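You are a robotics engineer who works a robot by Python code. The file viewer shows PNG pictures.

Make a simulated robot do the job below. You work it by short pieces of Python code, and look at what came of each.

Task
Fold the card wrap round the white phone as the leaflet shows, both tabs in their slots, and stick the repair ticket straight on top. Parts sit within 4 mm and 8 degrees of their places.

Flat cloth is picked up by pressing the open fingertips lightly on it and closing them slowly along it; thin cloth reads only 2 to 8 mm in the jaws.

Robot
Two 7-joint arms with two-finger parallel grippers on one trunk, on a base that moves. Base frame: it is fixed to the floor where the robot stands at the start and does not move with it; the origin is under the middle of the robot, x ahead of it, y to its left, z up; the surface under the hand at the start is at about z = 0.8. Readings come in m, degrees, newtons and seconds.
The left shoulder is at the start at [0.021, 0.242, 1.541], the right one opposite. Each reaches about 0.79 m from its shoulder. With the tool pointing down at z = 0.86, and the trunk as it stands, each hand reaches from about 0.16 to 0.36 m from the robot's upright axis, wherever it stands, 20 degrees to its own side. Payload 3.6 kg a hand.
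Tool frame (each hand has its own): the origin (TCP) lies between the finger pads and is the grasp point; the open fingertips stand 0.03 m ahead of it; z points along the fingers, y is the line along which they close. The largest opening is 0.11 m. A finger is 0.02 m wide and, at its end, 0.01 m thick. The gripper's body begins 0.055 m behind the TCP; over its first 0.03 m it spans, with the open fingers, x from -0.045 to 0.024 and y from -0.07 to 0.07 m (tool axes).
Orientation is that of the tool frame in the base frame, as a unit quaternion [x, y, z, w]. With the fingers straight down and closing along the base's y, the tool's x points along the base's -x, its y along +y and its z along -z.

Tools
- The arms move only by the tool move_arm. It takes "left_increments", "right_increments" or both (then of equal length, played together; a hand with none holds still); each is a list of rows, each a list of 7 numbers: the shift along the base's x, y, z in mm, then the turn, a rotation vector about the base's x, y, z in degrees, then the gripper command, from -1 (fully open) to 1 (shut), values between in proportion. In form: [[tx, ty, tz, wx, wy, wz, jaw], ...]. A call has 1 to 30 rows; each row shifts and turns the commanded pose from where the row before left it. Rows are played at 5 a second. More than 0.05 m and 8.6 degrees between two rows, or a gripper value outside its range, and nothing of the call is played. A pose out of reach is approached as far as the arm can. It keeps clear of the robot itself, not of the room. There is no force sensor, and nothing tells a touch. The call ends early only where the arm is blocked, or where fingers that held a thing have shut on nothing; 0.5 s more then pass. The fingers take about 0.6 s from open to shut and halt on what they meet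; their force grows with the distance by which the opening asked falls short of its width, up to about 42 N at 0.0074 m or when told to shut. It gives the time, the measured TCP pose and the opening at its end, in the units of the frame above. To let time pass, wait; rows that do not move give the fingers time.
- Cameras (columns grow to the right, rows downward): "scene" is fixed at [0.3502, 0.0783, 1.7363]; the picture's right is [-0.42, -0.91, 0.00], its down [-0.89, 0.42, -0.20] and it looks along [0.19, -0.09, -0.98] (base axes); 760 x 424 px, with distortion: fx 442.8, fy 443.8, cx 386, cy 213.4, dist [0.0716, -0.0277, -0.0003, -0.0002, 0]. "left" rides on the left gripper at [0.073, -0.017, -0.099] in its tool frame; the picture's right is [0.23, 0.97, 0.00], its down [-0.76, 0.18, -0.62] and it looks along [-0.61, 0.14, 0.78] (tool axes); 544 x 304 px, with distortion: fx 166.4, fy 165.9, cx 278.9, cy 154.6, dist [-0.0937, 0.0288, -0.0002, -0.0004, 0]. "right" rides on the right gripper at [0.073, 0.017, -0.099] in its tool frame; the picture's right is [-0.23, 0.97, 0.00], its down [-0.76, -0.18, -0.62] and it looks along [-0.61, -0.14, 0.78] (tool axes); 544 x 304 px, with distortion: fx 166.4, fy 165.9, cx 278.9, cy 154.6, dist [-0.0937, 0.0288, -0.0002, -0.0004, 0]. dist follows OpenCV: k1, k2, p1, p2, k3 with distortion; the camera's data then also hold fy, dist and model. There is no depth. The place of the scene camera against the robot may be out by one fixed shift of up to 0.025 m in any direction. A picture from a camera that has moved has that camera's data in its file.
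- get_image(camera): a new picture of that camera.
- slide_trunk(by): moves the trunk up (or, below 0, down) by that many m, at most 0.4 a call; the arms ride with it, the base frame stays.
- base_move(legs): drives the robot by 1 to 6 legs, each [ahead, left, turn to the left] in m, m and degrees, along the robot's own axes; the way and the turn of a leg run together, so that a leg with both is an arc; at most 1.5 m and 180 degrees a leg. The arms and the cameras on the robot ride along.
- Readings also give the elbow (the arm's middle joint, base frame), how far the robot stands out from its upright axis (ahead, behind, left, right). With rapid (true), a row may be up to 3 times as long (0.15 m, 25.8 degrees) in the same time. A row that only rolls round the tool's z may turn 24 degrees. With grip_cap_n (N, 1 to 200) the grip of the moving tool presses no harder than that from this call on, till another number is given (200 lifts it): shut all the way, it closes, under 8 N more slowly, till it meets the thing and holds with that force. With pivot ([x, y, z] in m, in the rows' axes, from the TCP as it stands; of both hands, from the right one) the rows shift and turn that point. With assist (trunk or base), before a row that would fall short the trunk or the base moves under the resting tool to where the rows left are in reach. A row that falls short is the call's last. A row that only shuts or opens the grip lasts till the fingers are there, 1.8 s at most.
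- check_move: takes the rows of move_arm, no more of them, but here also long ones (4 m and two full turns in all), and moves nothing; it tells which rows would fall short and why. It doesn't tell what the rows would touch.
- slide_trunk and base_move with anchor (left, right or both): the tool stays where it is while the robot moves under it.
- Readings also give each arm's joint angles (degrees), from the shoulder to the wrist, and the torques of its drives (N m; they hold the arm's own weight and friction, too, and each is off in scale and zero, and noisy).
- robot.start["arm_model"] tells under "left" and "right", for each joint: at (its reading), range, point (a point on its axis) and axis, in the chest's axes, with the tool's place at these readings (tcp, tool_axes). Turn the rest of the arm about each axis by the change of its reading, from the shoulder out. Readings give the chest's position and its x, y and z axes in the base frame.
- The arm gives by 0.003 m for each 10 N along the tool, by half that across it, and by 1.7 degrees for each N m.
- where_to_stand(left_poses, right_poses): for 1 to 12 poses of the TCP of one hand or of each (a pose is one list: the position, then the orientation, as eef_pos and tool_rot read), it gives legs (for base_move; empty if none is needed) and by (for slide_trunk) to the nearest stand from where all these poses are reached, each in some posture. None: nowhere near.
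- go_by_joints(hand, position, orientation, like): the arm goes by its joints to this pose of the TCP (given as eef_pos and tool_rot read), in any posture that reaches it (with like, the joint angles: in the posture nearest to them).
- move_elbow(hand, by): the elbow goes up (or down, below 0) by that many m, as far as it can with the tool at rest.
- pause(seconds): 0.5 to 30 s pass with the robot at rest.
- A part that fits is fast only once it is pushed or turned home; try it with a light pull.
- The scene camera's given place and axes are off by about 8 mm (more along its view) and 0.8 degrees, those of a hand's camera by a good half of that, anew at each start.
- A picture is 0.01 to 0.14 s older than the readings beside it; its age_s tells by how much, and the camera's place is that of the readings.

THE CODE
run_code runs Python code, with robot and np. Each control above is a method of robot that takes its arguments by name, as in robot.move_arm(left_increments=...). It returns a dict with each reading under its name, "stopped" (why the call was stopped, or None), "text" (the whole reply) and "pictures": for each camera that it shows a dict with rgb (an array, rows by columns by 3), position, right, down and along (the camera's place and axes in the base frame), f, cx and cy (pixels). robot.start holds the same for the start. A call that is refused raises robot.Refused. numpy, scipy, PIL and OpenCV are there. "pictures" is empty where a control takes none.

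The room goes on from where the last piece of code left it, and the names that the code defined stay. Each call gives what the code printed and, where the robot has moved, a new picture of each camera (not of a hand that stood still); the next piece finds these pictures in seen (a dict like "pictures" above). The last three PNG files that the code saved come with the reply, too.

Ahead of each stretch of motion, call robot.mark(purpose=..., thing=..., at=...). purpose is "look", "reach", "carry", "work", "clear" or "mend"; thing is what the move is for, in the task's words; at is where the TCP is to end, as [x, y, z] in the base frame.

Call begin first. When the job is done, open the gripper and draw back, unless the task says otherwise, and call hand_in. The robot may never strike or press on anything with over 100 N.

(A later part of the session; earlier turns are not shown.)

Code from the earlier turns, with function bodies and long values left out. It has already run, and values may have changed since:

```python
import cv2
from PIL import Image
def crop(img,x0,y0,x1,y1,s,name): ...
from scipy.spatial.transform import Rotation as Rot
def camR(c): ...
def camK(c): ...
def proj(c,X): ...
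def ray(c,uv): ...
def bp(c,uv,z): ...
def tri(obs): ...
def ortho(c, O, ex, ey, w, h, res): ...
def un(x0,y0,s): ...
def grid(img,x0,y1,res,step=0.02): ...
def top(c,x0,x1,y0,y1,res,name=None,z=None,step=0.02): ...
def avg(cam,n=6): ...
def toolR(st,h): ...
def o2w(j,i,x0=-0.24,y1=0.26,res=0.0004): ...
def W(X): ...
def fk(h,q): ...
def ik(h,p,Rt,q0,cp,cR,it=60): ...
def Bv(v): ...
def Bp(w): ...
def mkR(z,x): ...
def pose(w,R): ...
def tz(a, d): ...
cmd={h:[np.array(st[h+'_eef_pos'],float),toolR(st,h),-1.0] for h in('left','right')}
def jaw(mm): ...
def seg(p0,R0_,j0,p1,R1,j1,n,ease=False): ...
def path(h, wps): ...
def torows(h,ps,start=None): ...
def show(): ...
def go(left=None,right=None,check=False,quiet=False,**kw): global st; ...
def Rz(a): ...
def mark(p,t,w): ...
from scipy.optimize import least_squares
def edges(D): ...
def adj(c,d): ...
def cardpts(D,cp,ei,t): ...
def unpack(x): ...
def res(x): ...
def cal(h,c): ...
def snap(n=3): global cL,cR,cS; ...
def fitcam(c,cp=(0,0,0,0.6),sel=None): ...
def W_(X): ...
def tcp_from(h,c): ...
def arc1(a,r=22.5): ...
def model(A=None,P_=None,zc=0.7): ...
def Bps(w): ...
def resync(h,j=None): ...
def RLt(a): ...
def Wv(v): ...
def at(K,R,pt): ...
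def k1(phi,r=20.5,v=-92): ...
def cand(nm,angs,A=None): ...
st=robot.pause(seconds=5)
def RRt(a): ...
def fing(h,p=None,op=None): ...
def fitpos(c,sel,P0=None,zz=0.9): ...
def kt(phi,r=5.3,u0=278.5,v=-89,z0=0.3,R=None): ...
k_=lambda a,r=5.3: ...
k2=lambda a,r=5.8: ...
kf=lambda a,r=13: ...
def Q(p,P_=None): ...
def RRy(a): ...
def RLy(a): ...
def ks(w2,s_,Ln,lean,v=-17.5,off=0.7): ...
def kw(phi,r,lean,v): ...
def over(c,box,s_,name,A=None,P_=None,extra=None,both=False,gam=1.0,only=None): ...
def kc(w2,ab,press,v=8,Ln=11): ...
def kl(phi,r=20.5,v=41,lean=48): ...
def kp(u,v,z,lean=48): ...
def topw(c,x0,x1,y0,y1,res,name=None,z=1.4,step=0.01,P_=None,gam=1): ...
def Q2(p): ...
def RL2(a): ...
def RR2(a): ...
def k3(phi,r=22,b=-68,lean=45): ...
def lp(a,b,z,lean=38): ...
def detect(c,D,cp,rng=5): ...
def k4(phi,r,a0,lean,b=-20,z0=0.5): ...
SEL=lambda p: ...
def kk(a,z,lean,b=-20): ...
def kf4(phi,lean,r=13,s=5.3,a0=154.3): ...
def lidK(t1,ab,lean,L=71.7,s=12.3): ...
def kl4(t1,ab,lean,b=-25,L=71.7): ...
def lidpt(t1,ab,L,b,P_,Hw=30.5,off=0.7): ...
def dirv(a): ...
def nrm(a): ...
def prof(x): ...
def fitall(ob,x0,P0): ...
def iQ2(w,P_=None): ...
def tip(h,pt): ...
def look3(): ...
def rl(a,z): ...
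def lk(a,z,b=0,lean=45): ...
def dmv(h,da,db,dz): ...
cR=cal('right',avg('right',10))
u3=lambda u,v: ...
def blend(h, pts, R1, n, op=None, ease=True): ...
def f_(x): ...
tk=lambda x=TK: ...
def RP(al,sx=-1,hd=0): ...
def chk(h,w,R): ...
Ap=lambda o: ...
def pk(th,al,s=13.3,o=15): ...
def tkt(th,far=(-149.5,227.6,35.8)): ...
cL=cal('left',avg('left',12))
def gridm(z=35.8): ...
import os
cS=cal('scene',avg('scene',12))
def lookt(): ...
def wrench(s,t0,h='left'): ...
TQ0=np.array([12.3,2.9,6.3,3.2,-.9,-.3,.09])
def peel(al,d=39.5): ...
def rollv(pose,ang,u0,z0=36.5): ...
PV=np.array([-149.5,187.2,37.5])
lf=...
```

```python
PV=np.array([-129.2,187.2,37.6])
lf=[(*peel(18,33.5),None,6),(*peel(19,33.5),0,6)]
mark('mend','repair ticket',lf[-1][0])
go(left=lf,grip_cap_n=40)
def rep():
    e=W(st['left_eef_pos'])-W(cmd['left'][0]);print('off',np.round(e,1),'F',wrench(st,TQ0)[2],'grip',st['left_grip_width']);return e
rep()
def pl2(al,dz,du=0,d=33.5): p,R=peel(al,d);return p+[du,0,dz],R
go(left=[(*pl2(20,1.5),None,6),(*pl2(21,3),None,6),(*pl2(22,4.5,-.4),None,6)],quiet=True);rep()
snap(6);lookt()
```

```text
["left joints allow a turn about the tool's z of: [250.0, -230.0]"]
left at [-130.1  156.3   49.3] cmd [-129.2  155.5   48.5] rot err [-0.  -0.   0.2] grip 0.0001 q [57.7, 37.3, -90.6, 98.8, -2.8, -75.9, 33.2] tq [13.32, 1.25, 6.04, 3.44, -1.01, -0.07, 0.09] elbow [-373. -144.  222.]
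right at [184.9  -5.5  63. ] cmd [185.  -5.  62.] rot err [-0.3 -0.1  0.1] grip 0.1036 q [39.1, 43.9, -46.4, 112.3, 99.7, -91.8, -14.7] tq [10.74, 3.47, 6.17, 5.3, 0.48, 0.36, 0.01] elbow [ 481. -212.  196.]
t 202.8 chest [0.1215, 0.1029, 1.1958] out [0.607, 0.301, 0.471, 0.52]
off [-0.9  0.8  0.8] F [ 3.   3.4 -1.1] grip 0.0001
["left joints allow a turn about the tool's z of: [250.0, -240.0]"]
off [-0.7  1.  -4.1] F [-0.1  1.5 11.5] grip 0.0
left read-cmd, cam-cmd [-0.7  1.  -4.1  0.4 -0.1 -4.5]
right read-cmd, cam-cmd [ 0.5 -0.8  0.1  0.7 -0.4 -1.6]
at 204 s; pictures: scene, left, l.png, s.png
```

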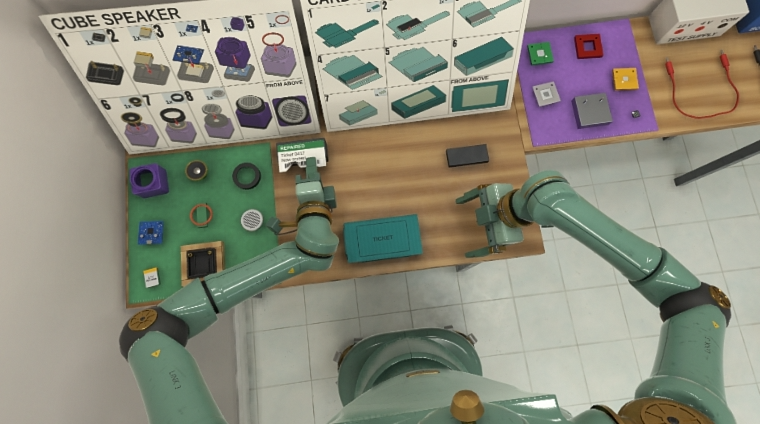

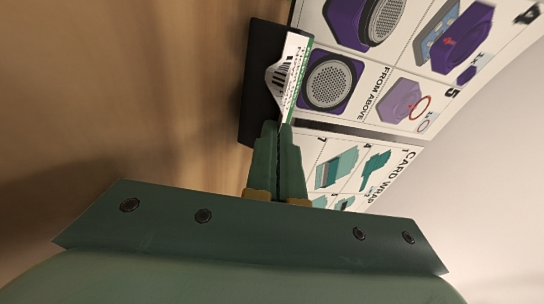

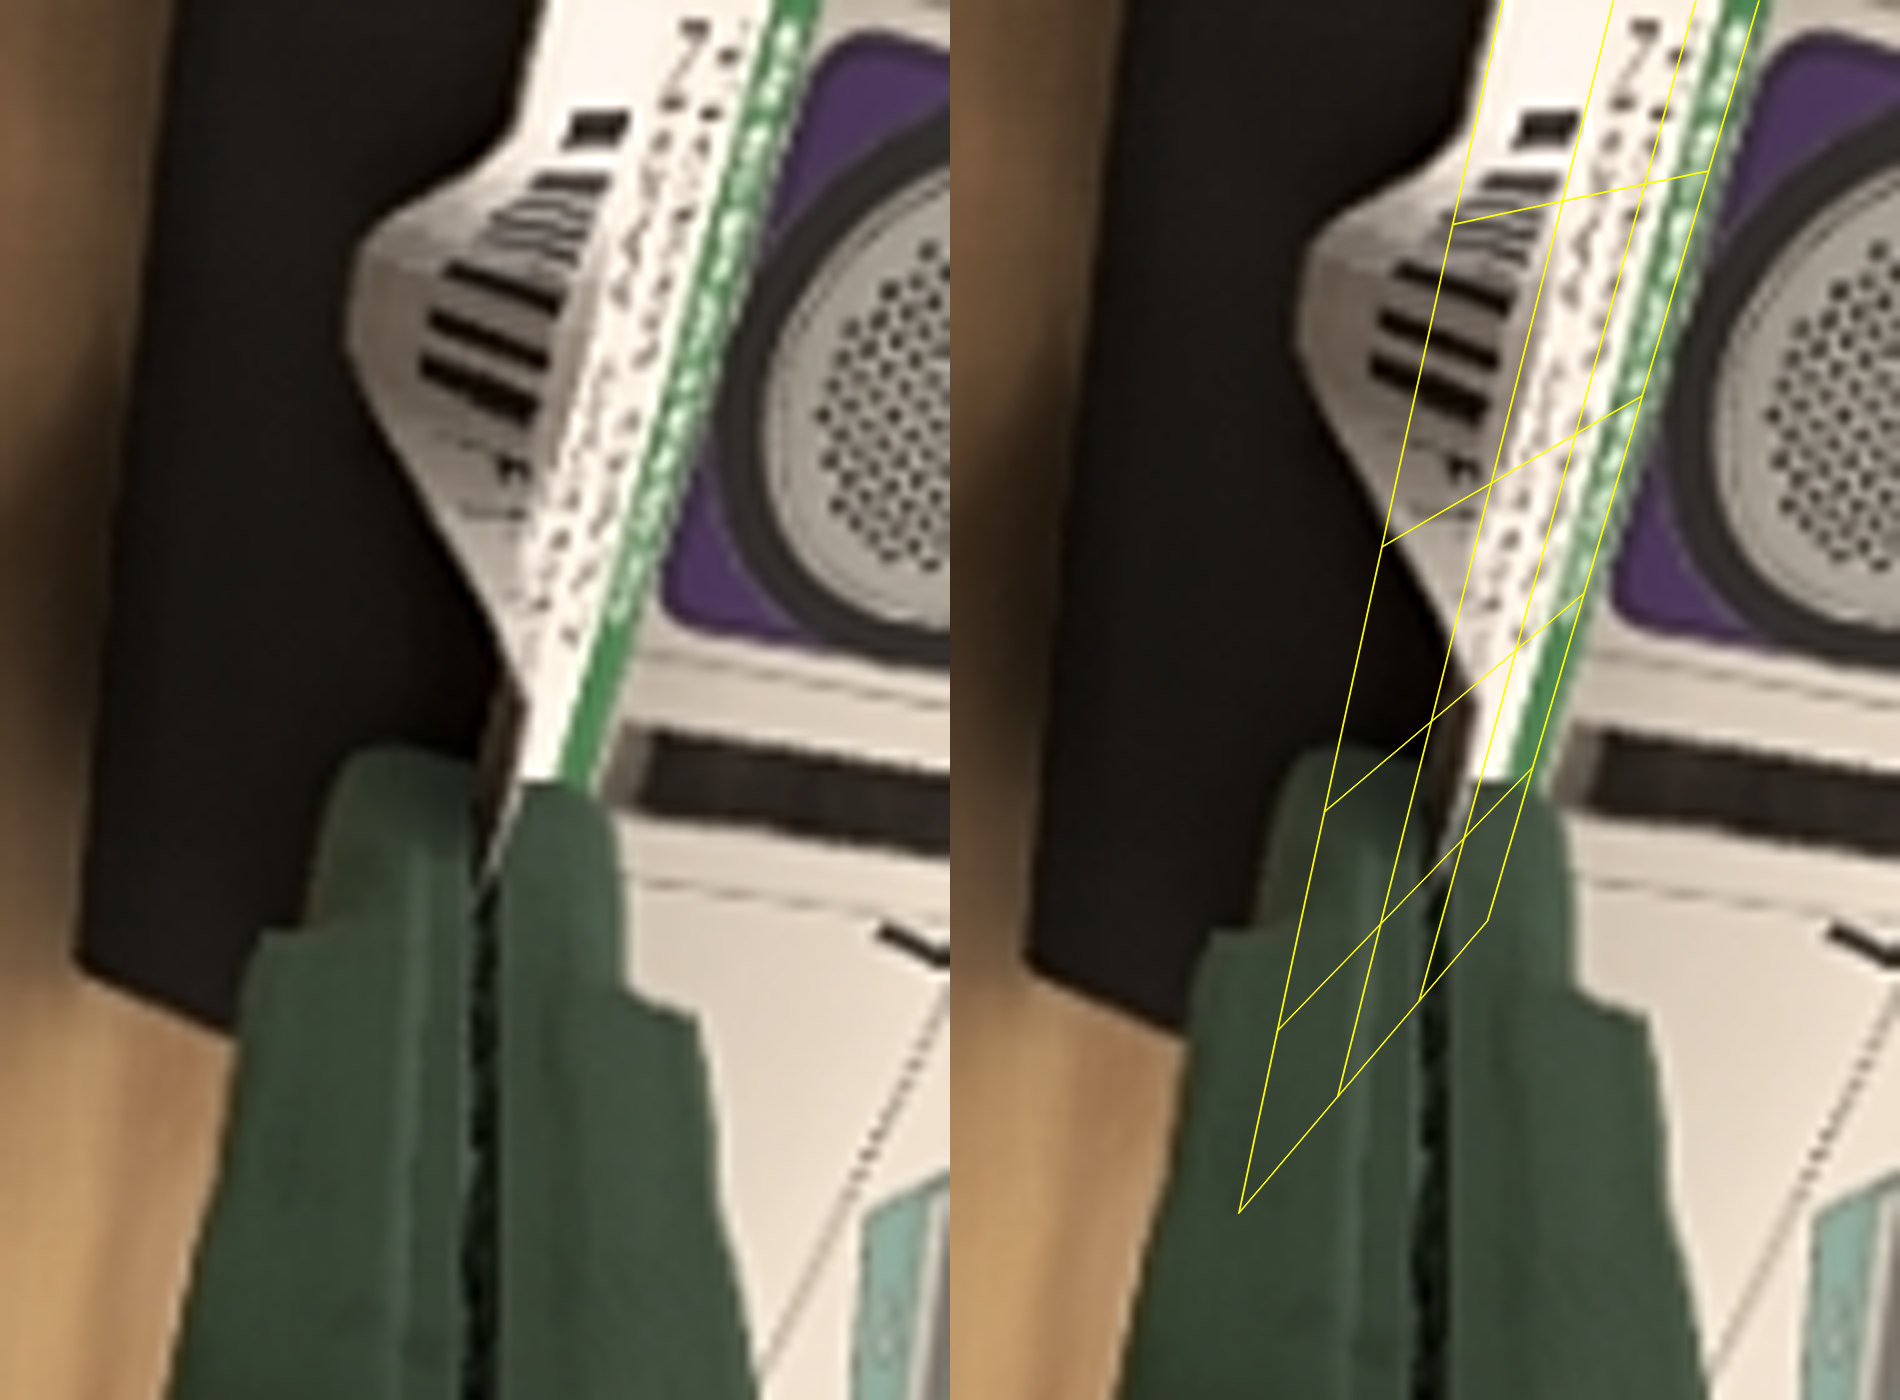

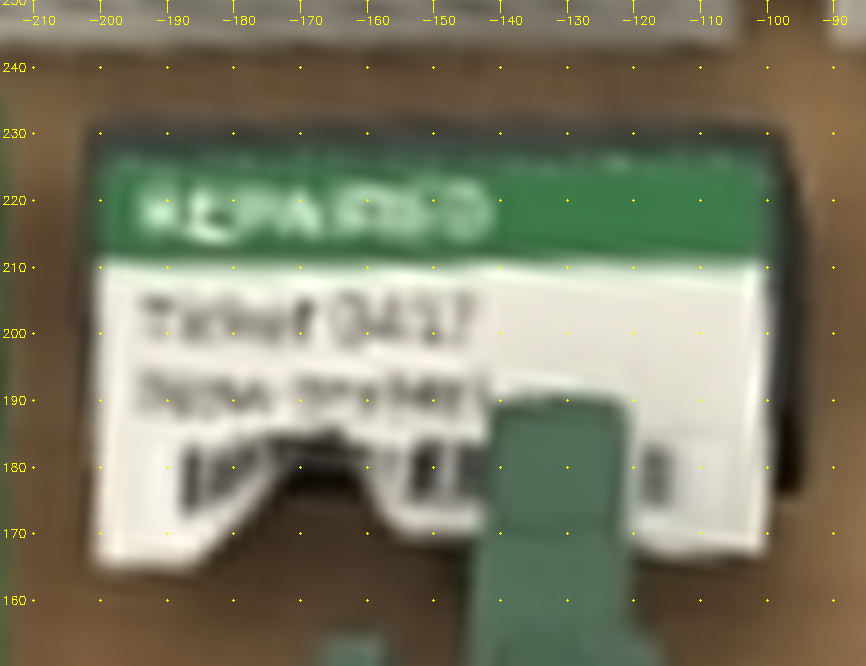

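```python
lf=[(*pl2(20,0),None,3),(*pl2(19,0),19,3)]
PV=np.array([-105.5,187.2,37.6])
lf+=[(*pl2(19,0),19,8),(*pl2(19,0),0,3)]
mark('mend','repair ticket',lf[-1][0])
go(left=lf);rep()
def arcp(ph,al=20,ex=0,r=20): return pl2(al,r*np.sin(np.radians(ph))+ex,-r*(1-np.cos(np.radians(ph))))
go(left=[(*arcp(p),None,6) for p in(4,8,13)],quiet=True);rep()
snap(6)
def lookt(box=(225,0,335,185),s=8):
    over(cL,box,s,'a.png',only=[],extra=gridm(),gam=.9);A=np.array(Image.open('a.png'))
    over(cL,box,s,'a.png',only=[],gam=.9);B=np.array(Image.open('a.png'));os.remove('a.png')
    Image.fromarray(np.hstack([B,A])).save('l.png')
    top(cS,-.215,-.085,.150,.25,.00015,'s.png',z=.836,step=.01)
lookt()
```

```text
["left joints allow a turn about the tool's z of: [250.0, -230.0]"]
left at [-105.2  156.2   49.6] cmd [-105.5  155.5   48.5] rot err [0.1 0.2 0.2] grip 0.0002 q [56.6, 33.5, -89.1, 97.5, -1.9, -78.6, 31.9] tq [10.31, 2.2, 4.54, 3.36, -0.37, 0.03, 0.06] elbow [-353. -138.  205.]
right at [186.   -4.8  61.5] cmd [185.  -5.  62.] rot err [-0.3 -0.1  0.1] grip 0.1036 q [39.1, 43.9, -46.4, 112.2, 99.7, -91.8, -14.7] tq [10.85, 3.32, 6.18, 4.93, 0.34, 0.38, 0.03] elbow [ 481. -212.  196.]
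t 205.3 chest [0.12, 0.103, 1.1948] out [0.607, 0.301, 0.452, 0.52]
off [0.3 0.7 1.1] F [ 1.1 -1.6 -2.9] grip 0.0002
["left joints allow a turn about the tool's z of: [250.0, -230.0]"]
off [ 0.5 -0.4  0.2] F [ 1.4  0.7 -0.1] grip 0.0002
left read-cmd, cam-cmd [ 0.5 -0.4  0.2  0.1 -0.1 -0.6]
right read-cmd, cam-cmd [ 1.   0.3 -0.6 -0.5 -1.2 -0.5]
at 206 s; pictures: scene, left, l.png, s.png
```

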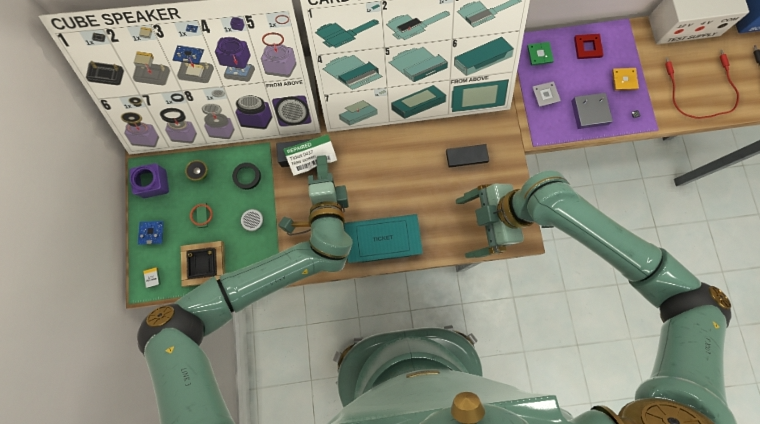

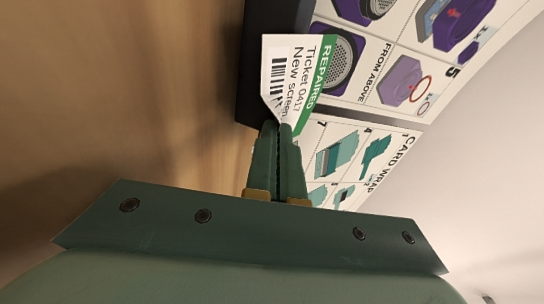

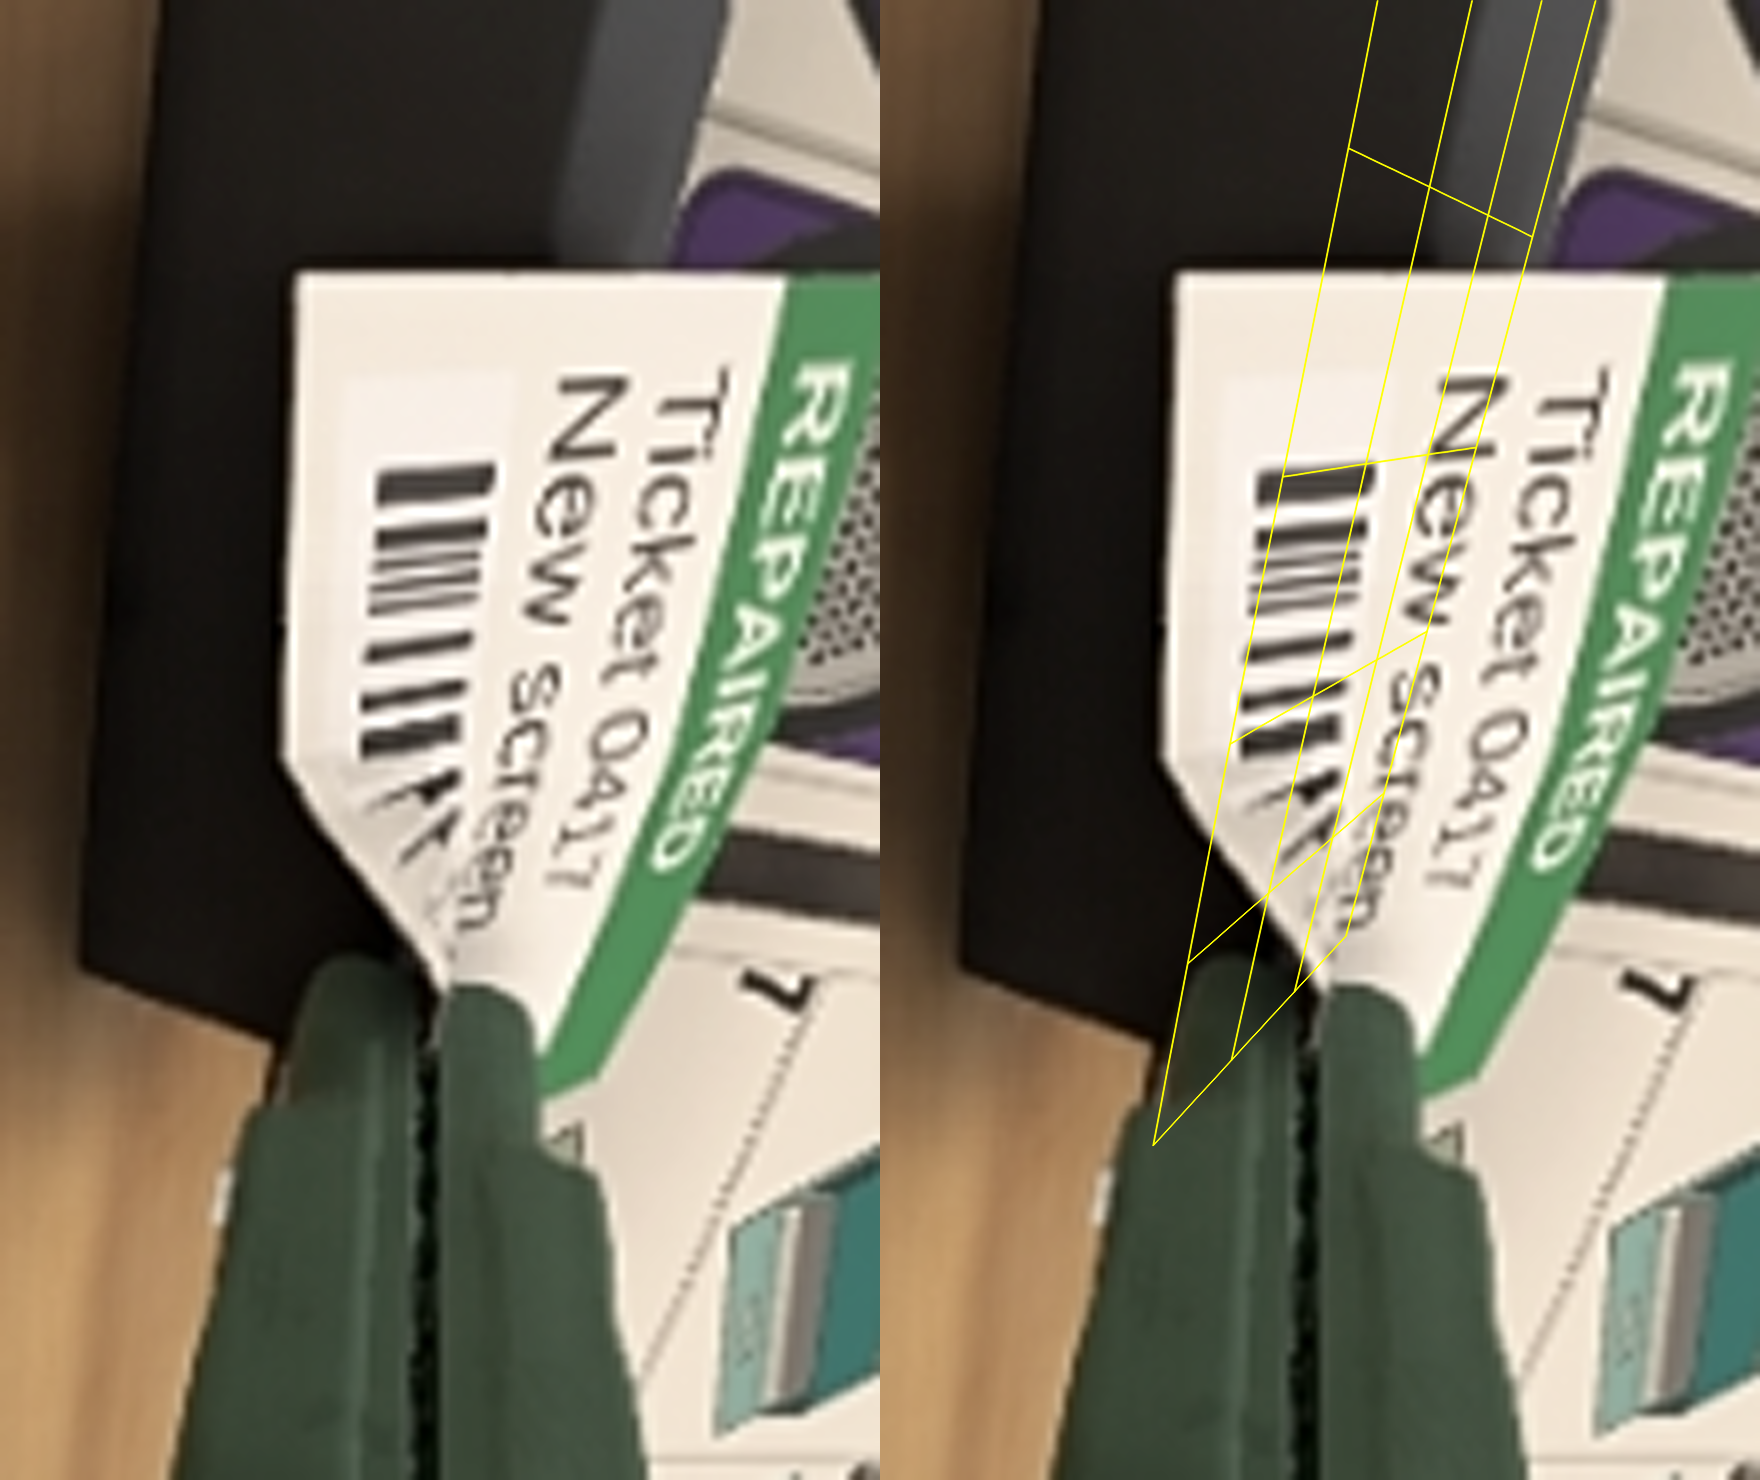

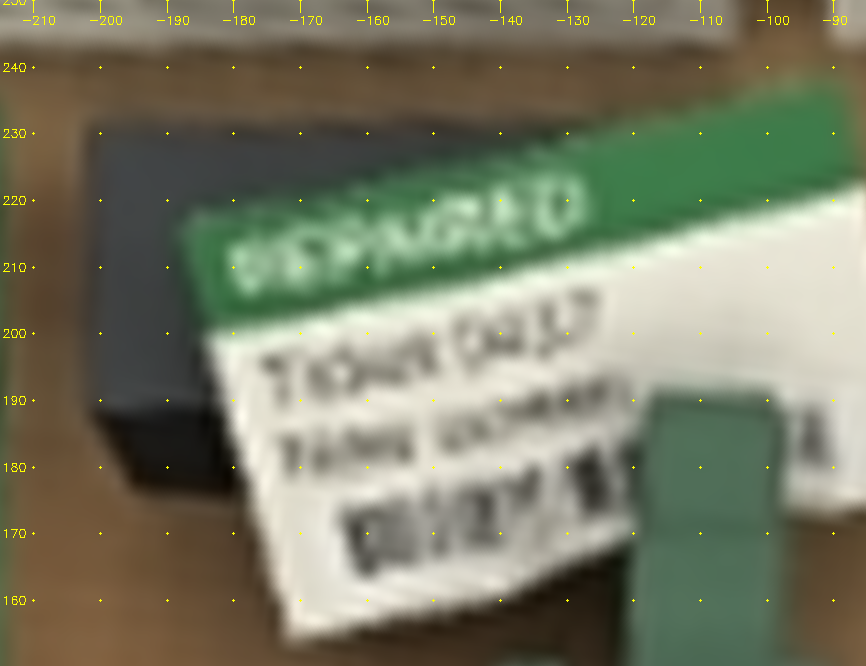

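```python
snap(10)
crop((255*(cL['rgb']/255.)**.9).astype(np.uint8),225,15,355,175,9,'l.png')
crop(cS['rgb'],270,125,350,190,14,'s.png')
crop((255*(cR['rgb']/255.)**.7).astype(np.uint8),195,165,275,220,14,'r.png')
```

```text
left read-cmd, cam-cmd [ 0.5 -0.4  0.2  0.1 -0.1 -0.6]
right read-cmd, cam-cmd [ 1.   0.3 -0.6 -0.5 -1.2 -0.5]
at 206 s; pictures: l.png, s.png, r.png
```

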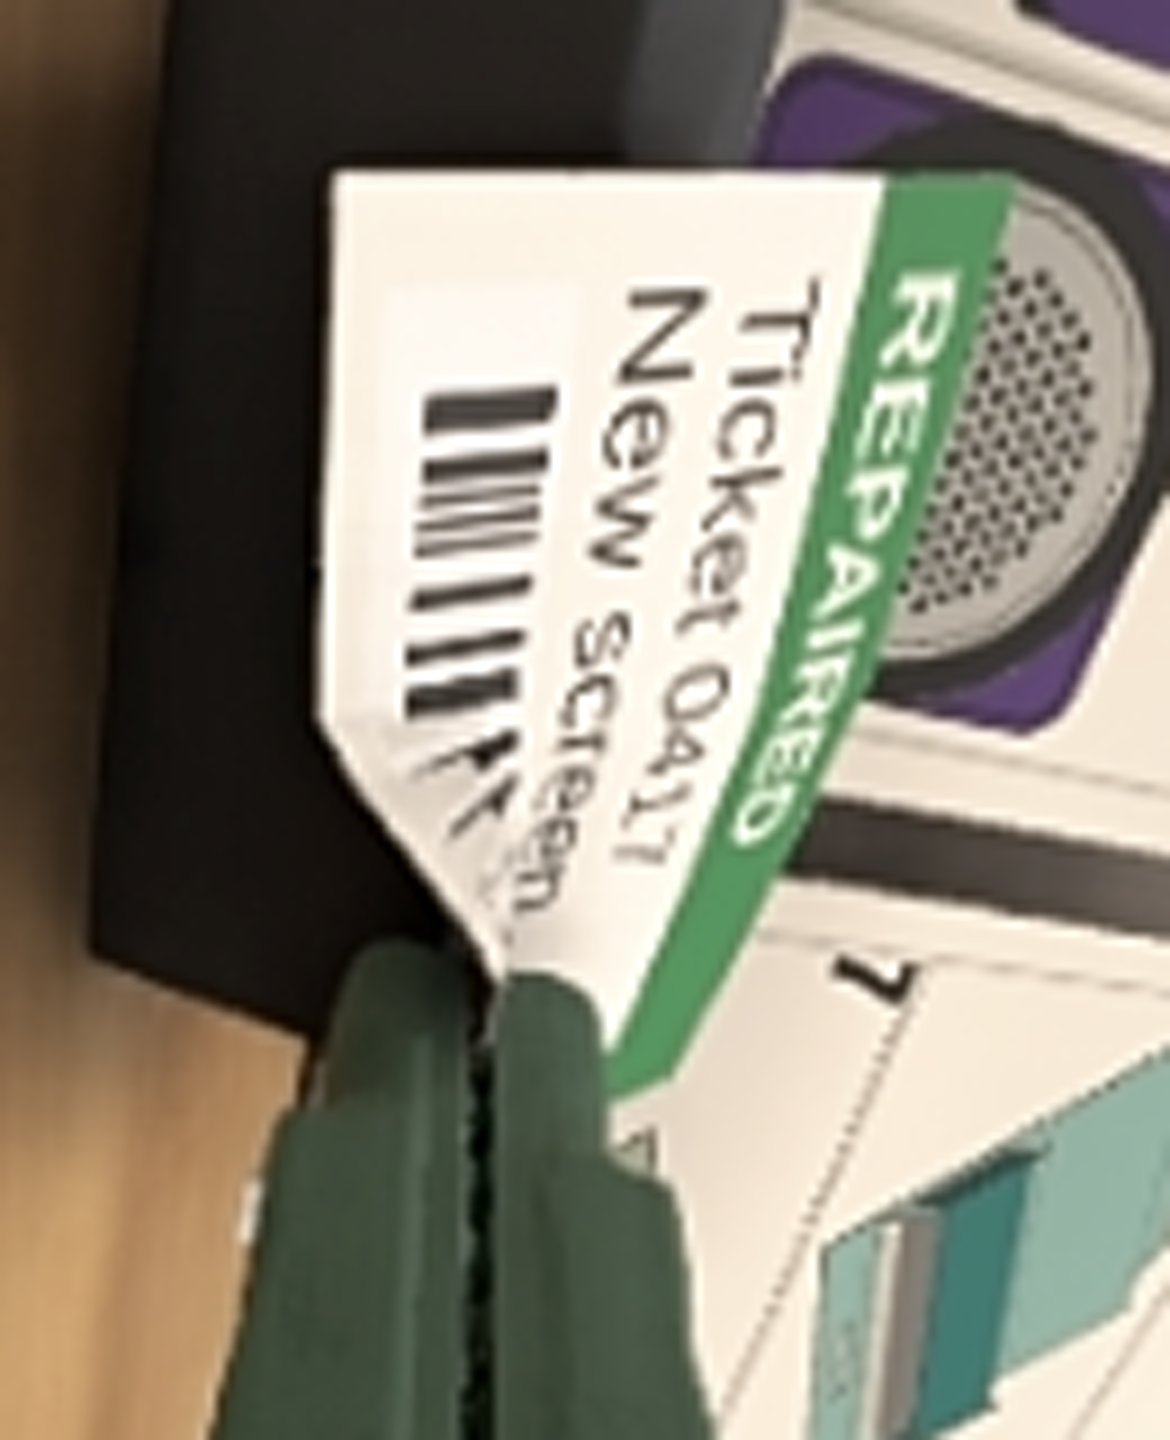

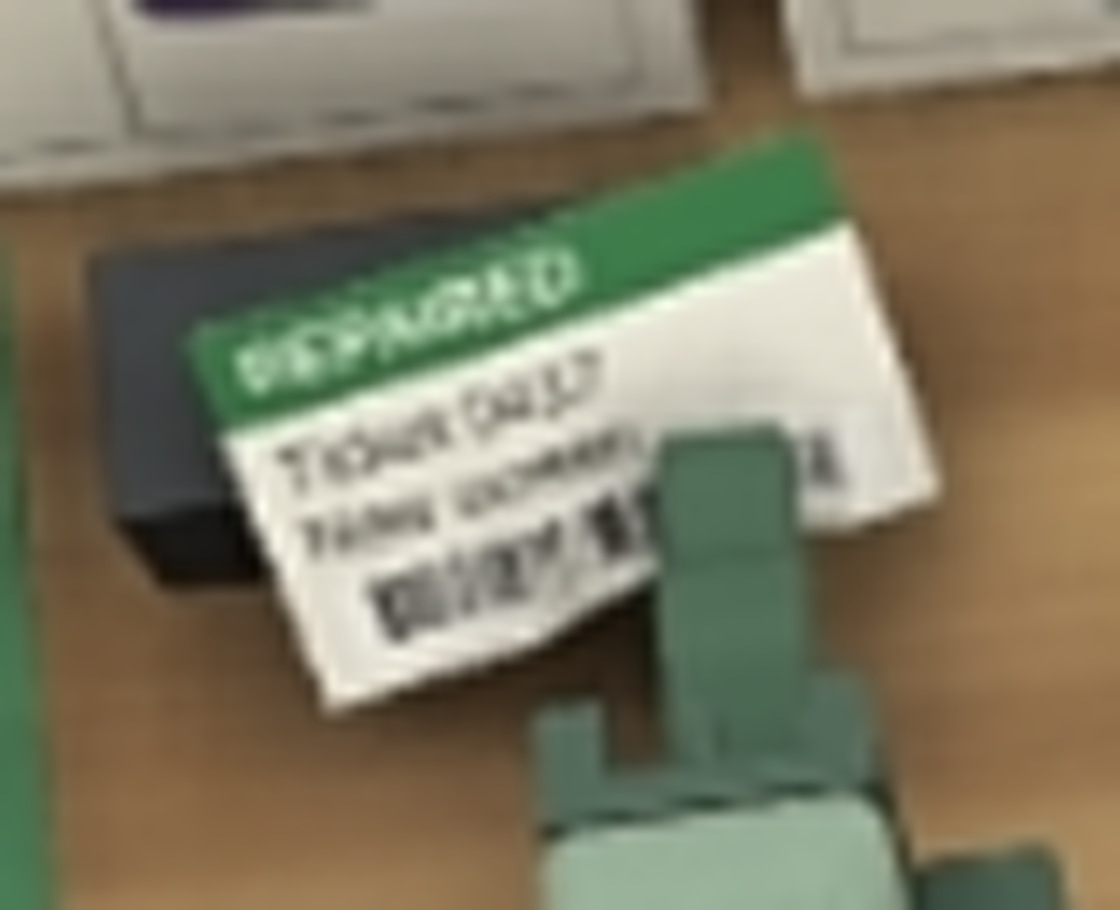

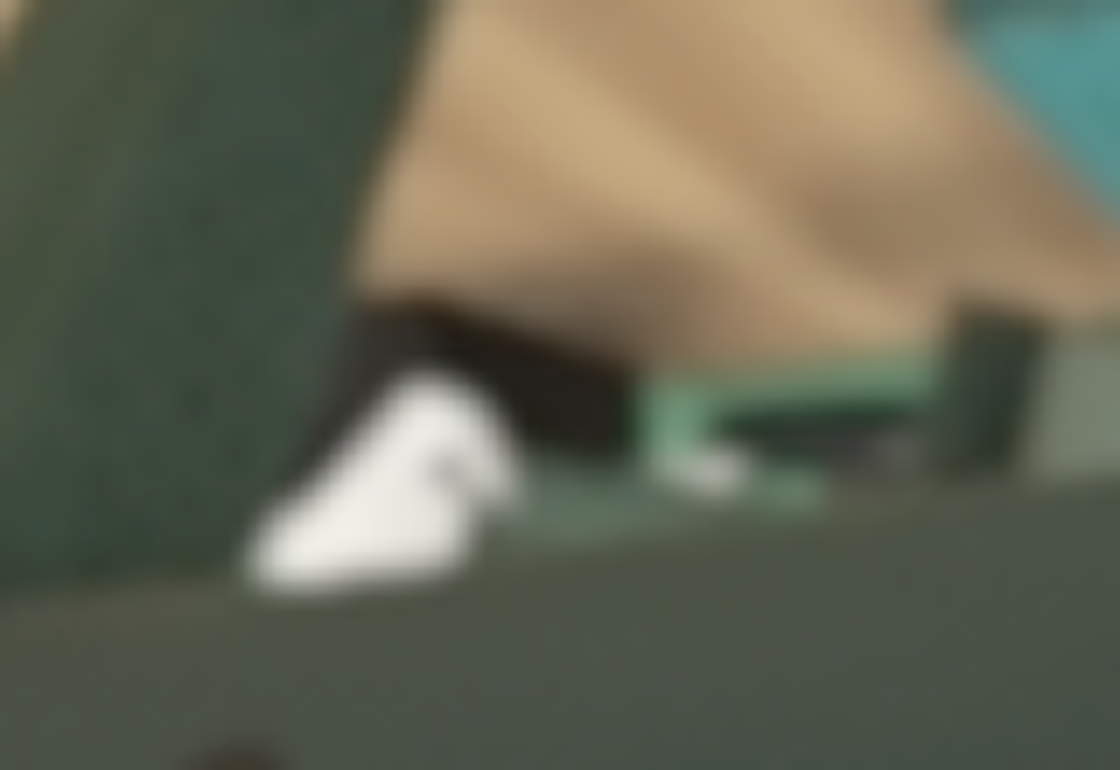

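```python
ul=un(225,15,9);us=un(270,125,14);ur=un(195,165,14)
def fittk(ob,x0):
    def f_(x):
        R=Rot.from_euler('ZXY',x[3:6],degrees=True).as_matrix();out=[]
        for c,uv,a,b in ob:
            X=R@[a,b,0]+x[:3]
            if c is cL:X=X+x[6:9]
            out.append((proj(c,Bp(X))[0]-uv)*(1.5 if c is cS else 1))
        return np.r_[np.concatenate(out),x[6:9]*.3]
    r_=least_squares(f_,np.r_[x0,0,0,0]);x=r_.x;print('centre',np.round(x[:3],1),'yaw,pitch,roll',np.round(x[3:6],1),'cam',np.round(x[6:],1),np.round(r_.fun,1))
    R=Rot.from_euler('ZXY',x[3:6],degrees=True).as_matrix();return x,R
ob=[(cL,ul(335,170),-50,-30),(cL,ul(1020,173),-50,30),(cL,ul(886,173),-50,15),(cL,ul(672,1078),50,30),(cS,us(331,716),-50,-30),(cS,us(183,335),-50,30),(cS,us(222,438),-50,15),(cS,us(812,130),50,30),(cS,us(852,222),50,15),(cS,us(941,493),50,-30),(cR,ur(430,372),50,-30)]
x,R=fittk(ob,[-128,195,45,13,25,0])
def intool(X): return cmd['left'][1].T@Bv(np.array(X)-W(cmd['left'][0]))
for a in(-50,-30,-10,10,30,50):print(a,[np.round(R@[a,b,0]+x[:3]+x[6:9],1) for b in(-30,-10,30)],'tool',np.round(intool(R@[a,-10,0]+x[:3]+x[6:9]),1),np.round(intool(R@[a,-30,0]+x[:3]+x[6:9]),1))
for nm,o in(('nl',[(cL,ul(335,170)),(cS,us(331,716))]),('fl',[(cL,ul(1020,173)),(cS,us(183,335))]),('fr',[(cL,ul(672,1078)),(cS,us(812,130))]),('nr',[(cR,ur(430,372)),(cS,us(941,493)),(cL,ul(238,1240))])):
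    X,e=tri(o);print(nm,np.round(W(X),1),e)
```

```text
centre [-129.6  192.7   43.4] yaw,pitch,roll [12.3 33.   3. ] cam [2.1 1.5 0.7] [ 0.1  0.1  0.   0.   0.  -0.3 -0.3  0.3 -0.2 -0.5 -0.   0.8 -0.2 -0.2  0.5 -0.3 -0.3 -0.   0.4  0.4 -0.9  0.3  0.6  0.5  0.2]
-50 [array([-170.7,  157.6,   30. ]), array([-174.3,  174. ,   40.8]), array([-181.4,  206.8,   62.6])] tool [68.3 -5.7 21.5] [ 64.7 -21.5   9.8]
-30 [array([-151.3,  162.4,   29.1]), array([-154.9,  178.8,   40. ]), array([-162. ,  211.6,   61.7])] tool [48.9 -4.9 26.3] [ 45.3 -20.7  14.7]
-10 [array([-131.9,  167.2,   28.2]), array([-135.5,  183.6,   39.1]), array([-142.6,  216.4,   60.9])] tool [29.5 -4.1 31.2] [ 25.9 -19.9  19.5]
10 [array([-112.5,  172. ,   27.3]), array([-116.1,  188.4,   38.2]), array([-123.2,  221.2,   60. ])] tool [10.1 -3.2 36. ] [  6.5 -19.1  24.3]
30 [array([-93.1, 176.8,  26.4]), array([-96.7, 193.2,  37.3]), array([-103.8,  226. ,   59.1])] tool [-9.3 -2.4 40.8] [-12.9 -18.3  29.1]
50 [array([-73.7, 181.6,  25.6]), array([-77.3, 198. ,  36.4]), array([-84.4, 230.8,  58.2])] tool [-28.7  -1.6  45.6] [-32.3 -17.4  33.9]
nl [-171.5  154.5   31.5] [array([ 0.5, -1.4]), array([0.3, 0. ])]
fl [-182.3  206.    62.8] [array([ 0.8, -1.5]), array([ 0.4, -0. ])]
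fr [-86.8 228.2  58.8] [array([ 0.2, -0.3]), array([0.2, 0.1])]
nr [-76.8 179.6  25.1] [array([-0.6,  0.4]), array([-0.2,  0.5]), array([-0.8, -0.1])]
at 206 s; pictures: none, as the robot has not moved
```

```python
cL_p=cL;p2=W(cmd['left'][0])
mark('carry','repair ticket',[20,-45,55])
go(left=[(p2+[0,-1.5,4],None,None,2.2)],quiet=True);e=rep()
if np.linalg.norm(e)<2.5:
    go(left=[(p2+[0,-14,20],None,None,6)],quiet=True);rep()
snap(6)
Image.fromarray(np.hstack([cv2.resize(c['rgb'][15:175,215:355],None,fx=6,fy=6,interpolation=cv2.INTER_CUBIC) for c in(cL_p,cL)])).save('l.png')
crop(cS['rgb'],270,125,350,190,10,'s.png')
```

```text
["left joints allow a turn about the tool's z of: [250.0, -230.0]"]
off [-0.3  1.6  1.1] F [ 1.5  0.2 -0. ] grip 0.0002
["left joints allow a turn about the tool's z of: [250.0, -230.0]"]
off [-0.7  1.9  0.2] F [ 1.9  0.7 -1.5] grip 0.0002
left read-cmd, cam-cmd [-0.7  1.9  0.2  0.1 -0.   0.3]
right read-cmd, cam-cmd [ 1.   0.3 -0.5 -0.5 -1.2 -0.4]
at 208 s; pictures: scene, left, l.png, s.png
```

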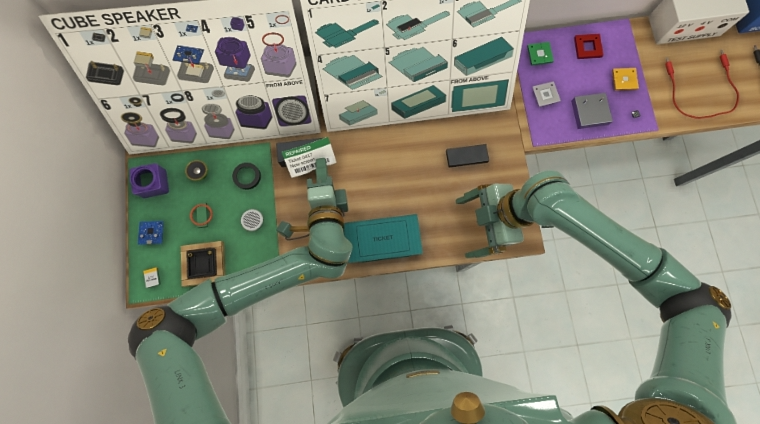

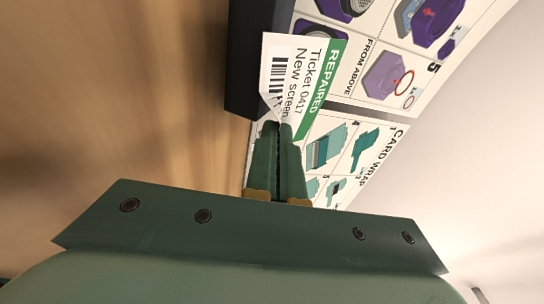

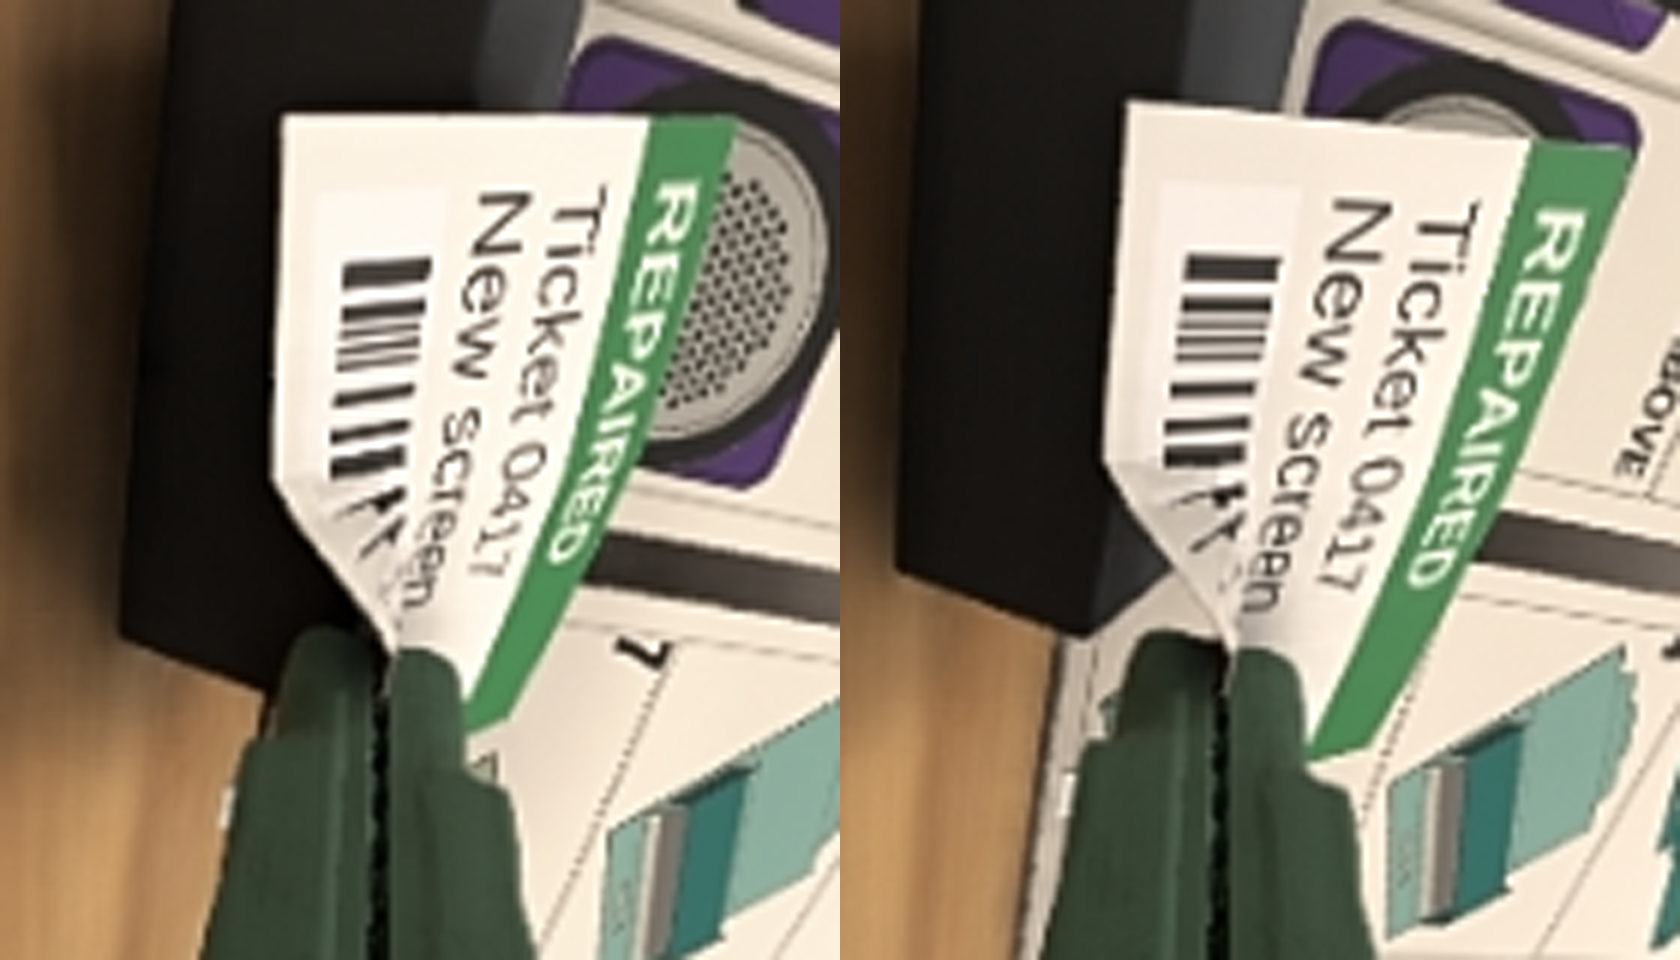

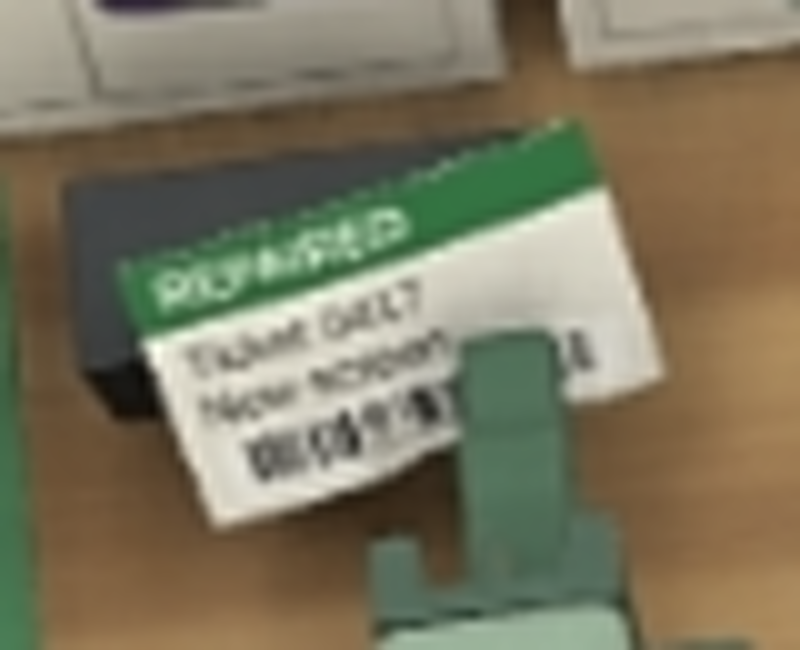

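```python
snap(16)
crop((255*(cL['rgb']/255.)**.55).astype(np.uint8),245,80,315,155,18,'l.png')
crop(cS['rgb'],298,148,342,184,26,'s.png')
crop((255*(cR['rgb']/255.)**.7).astype(np.uint8),205,175,275,220,14,'r.png')
```

```text
left read-cmd, cam-cmd [-0.7  1.9  0.2  0.1 -0.   0.3]
right read-cmd, cam-cmd [ 1.   0.3 -0.5 -0.5 -1.2 -0.4]
at 208 s; pictures: l.png, s.png, r.png
```

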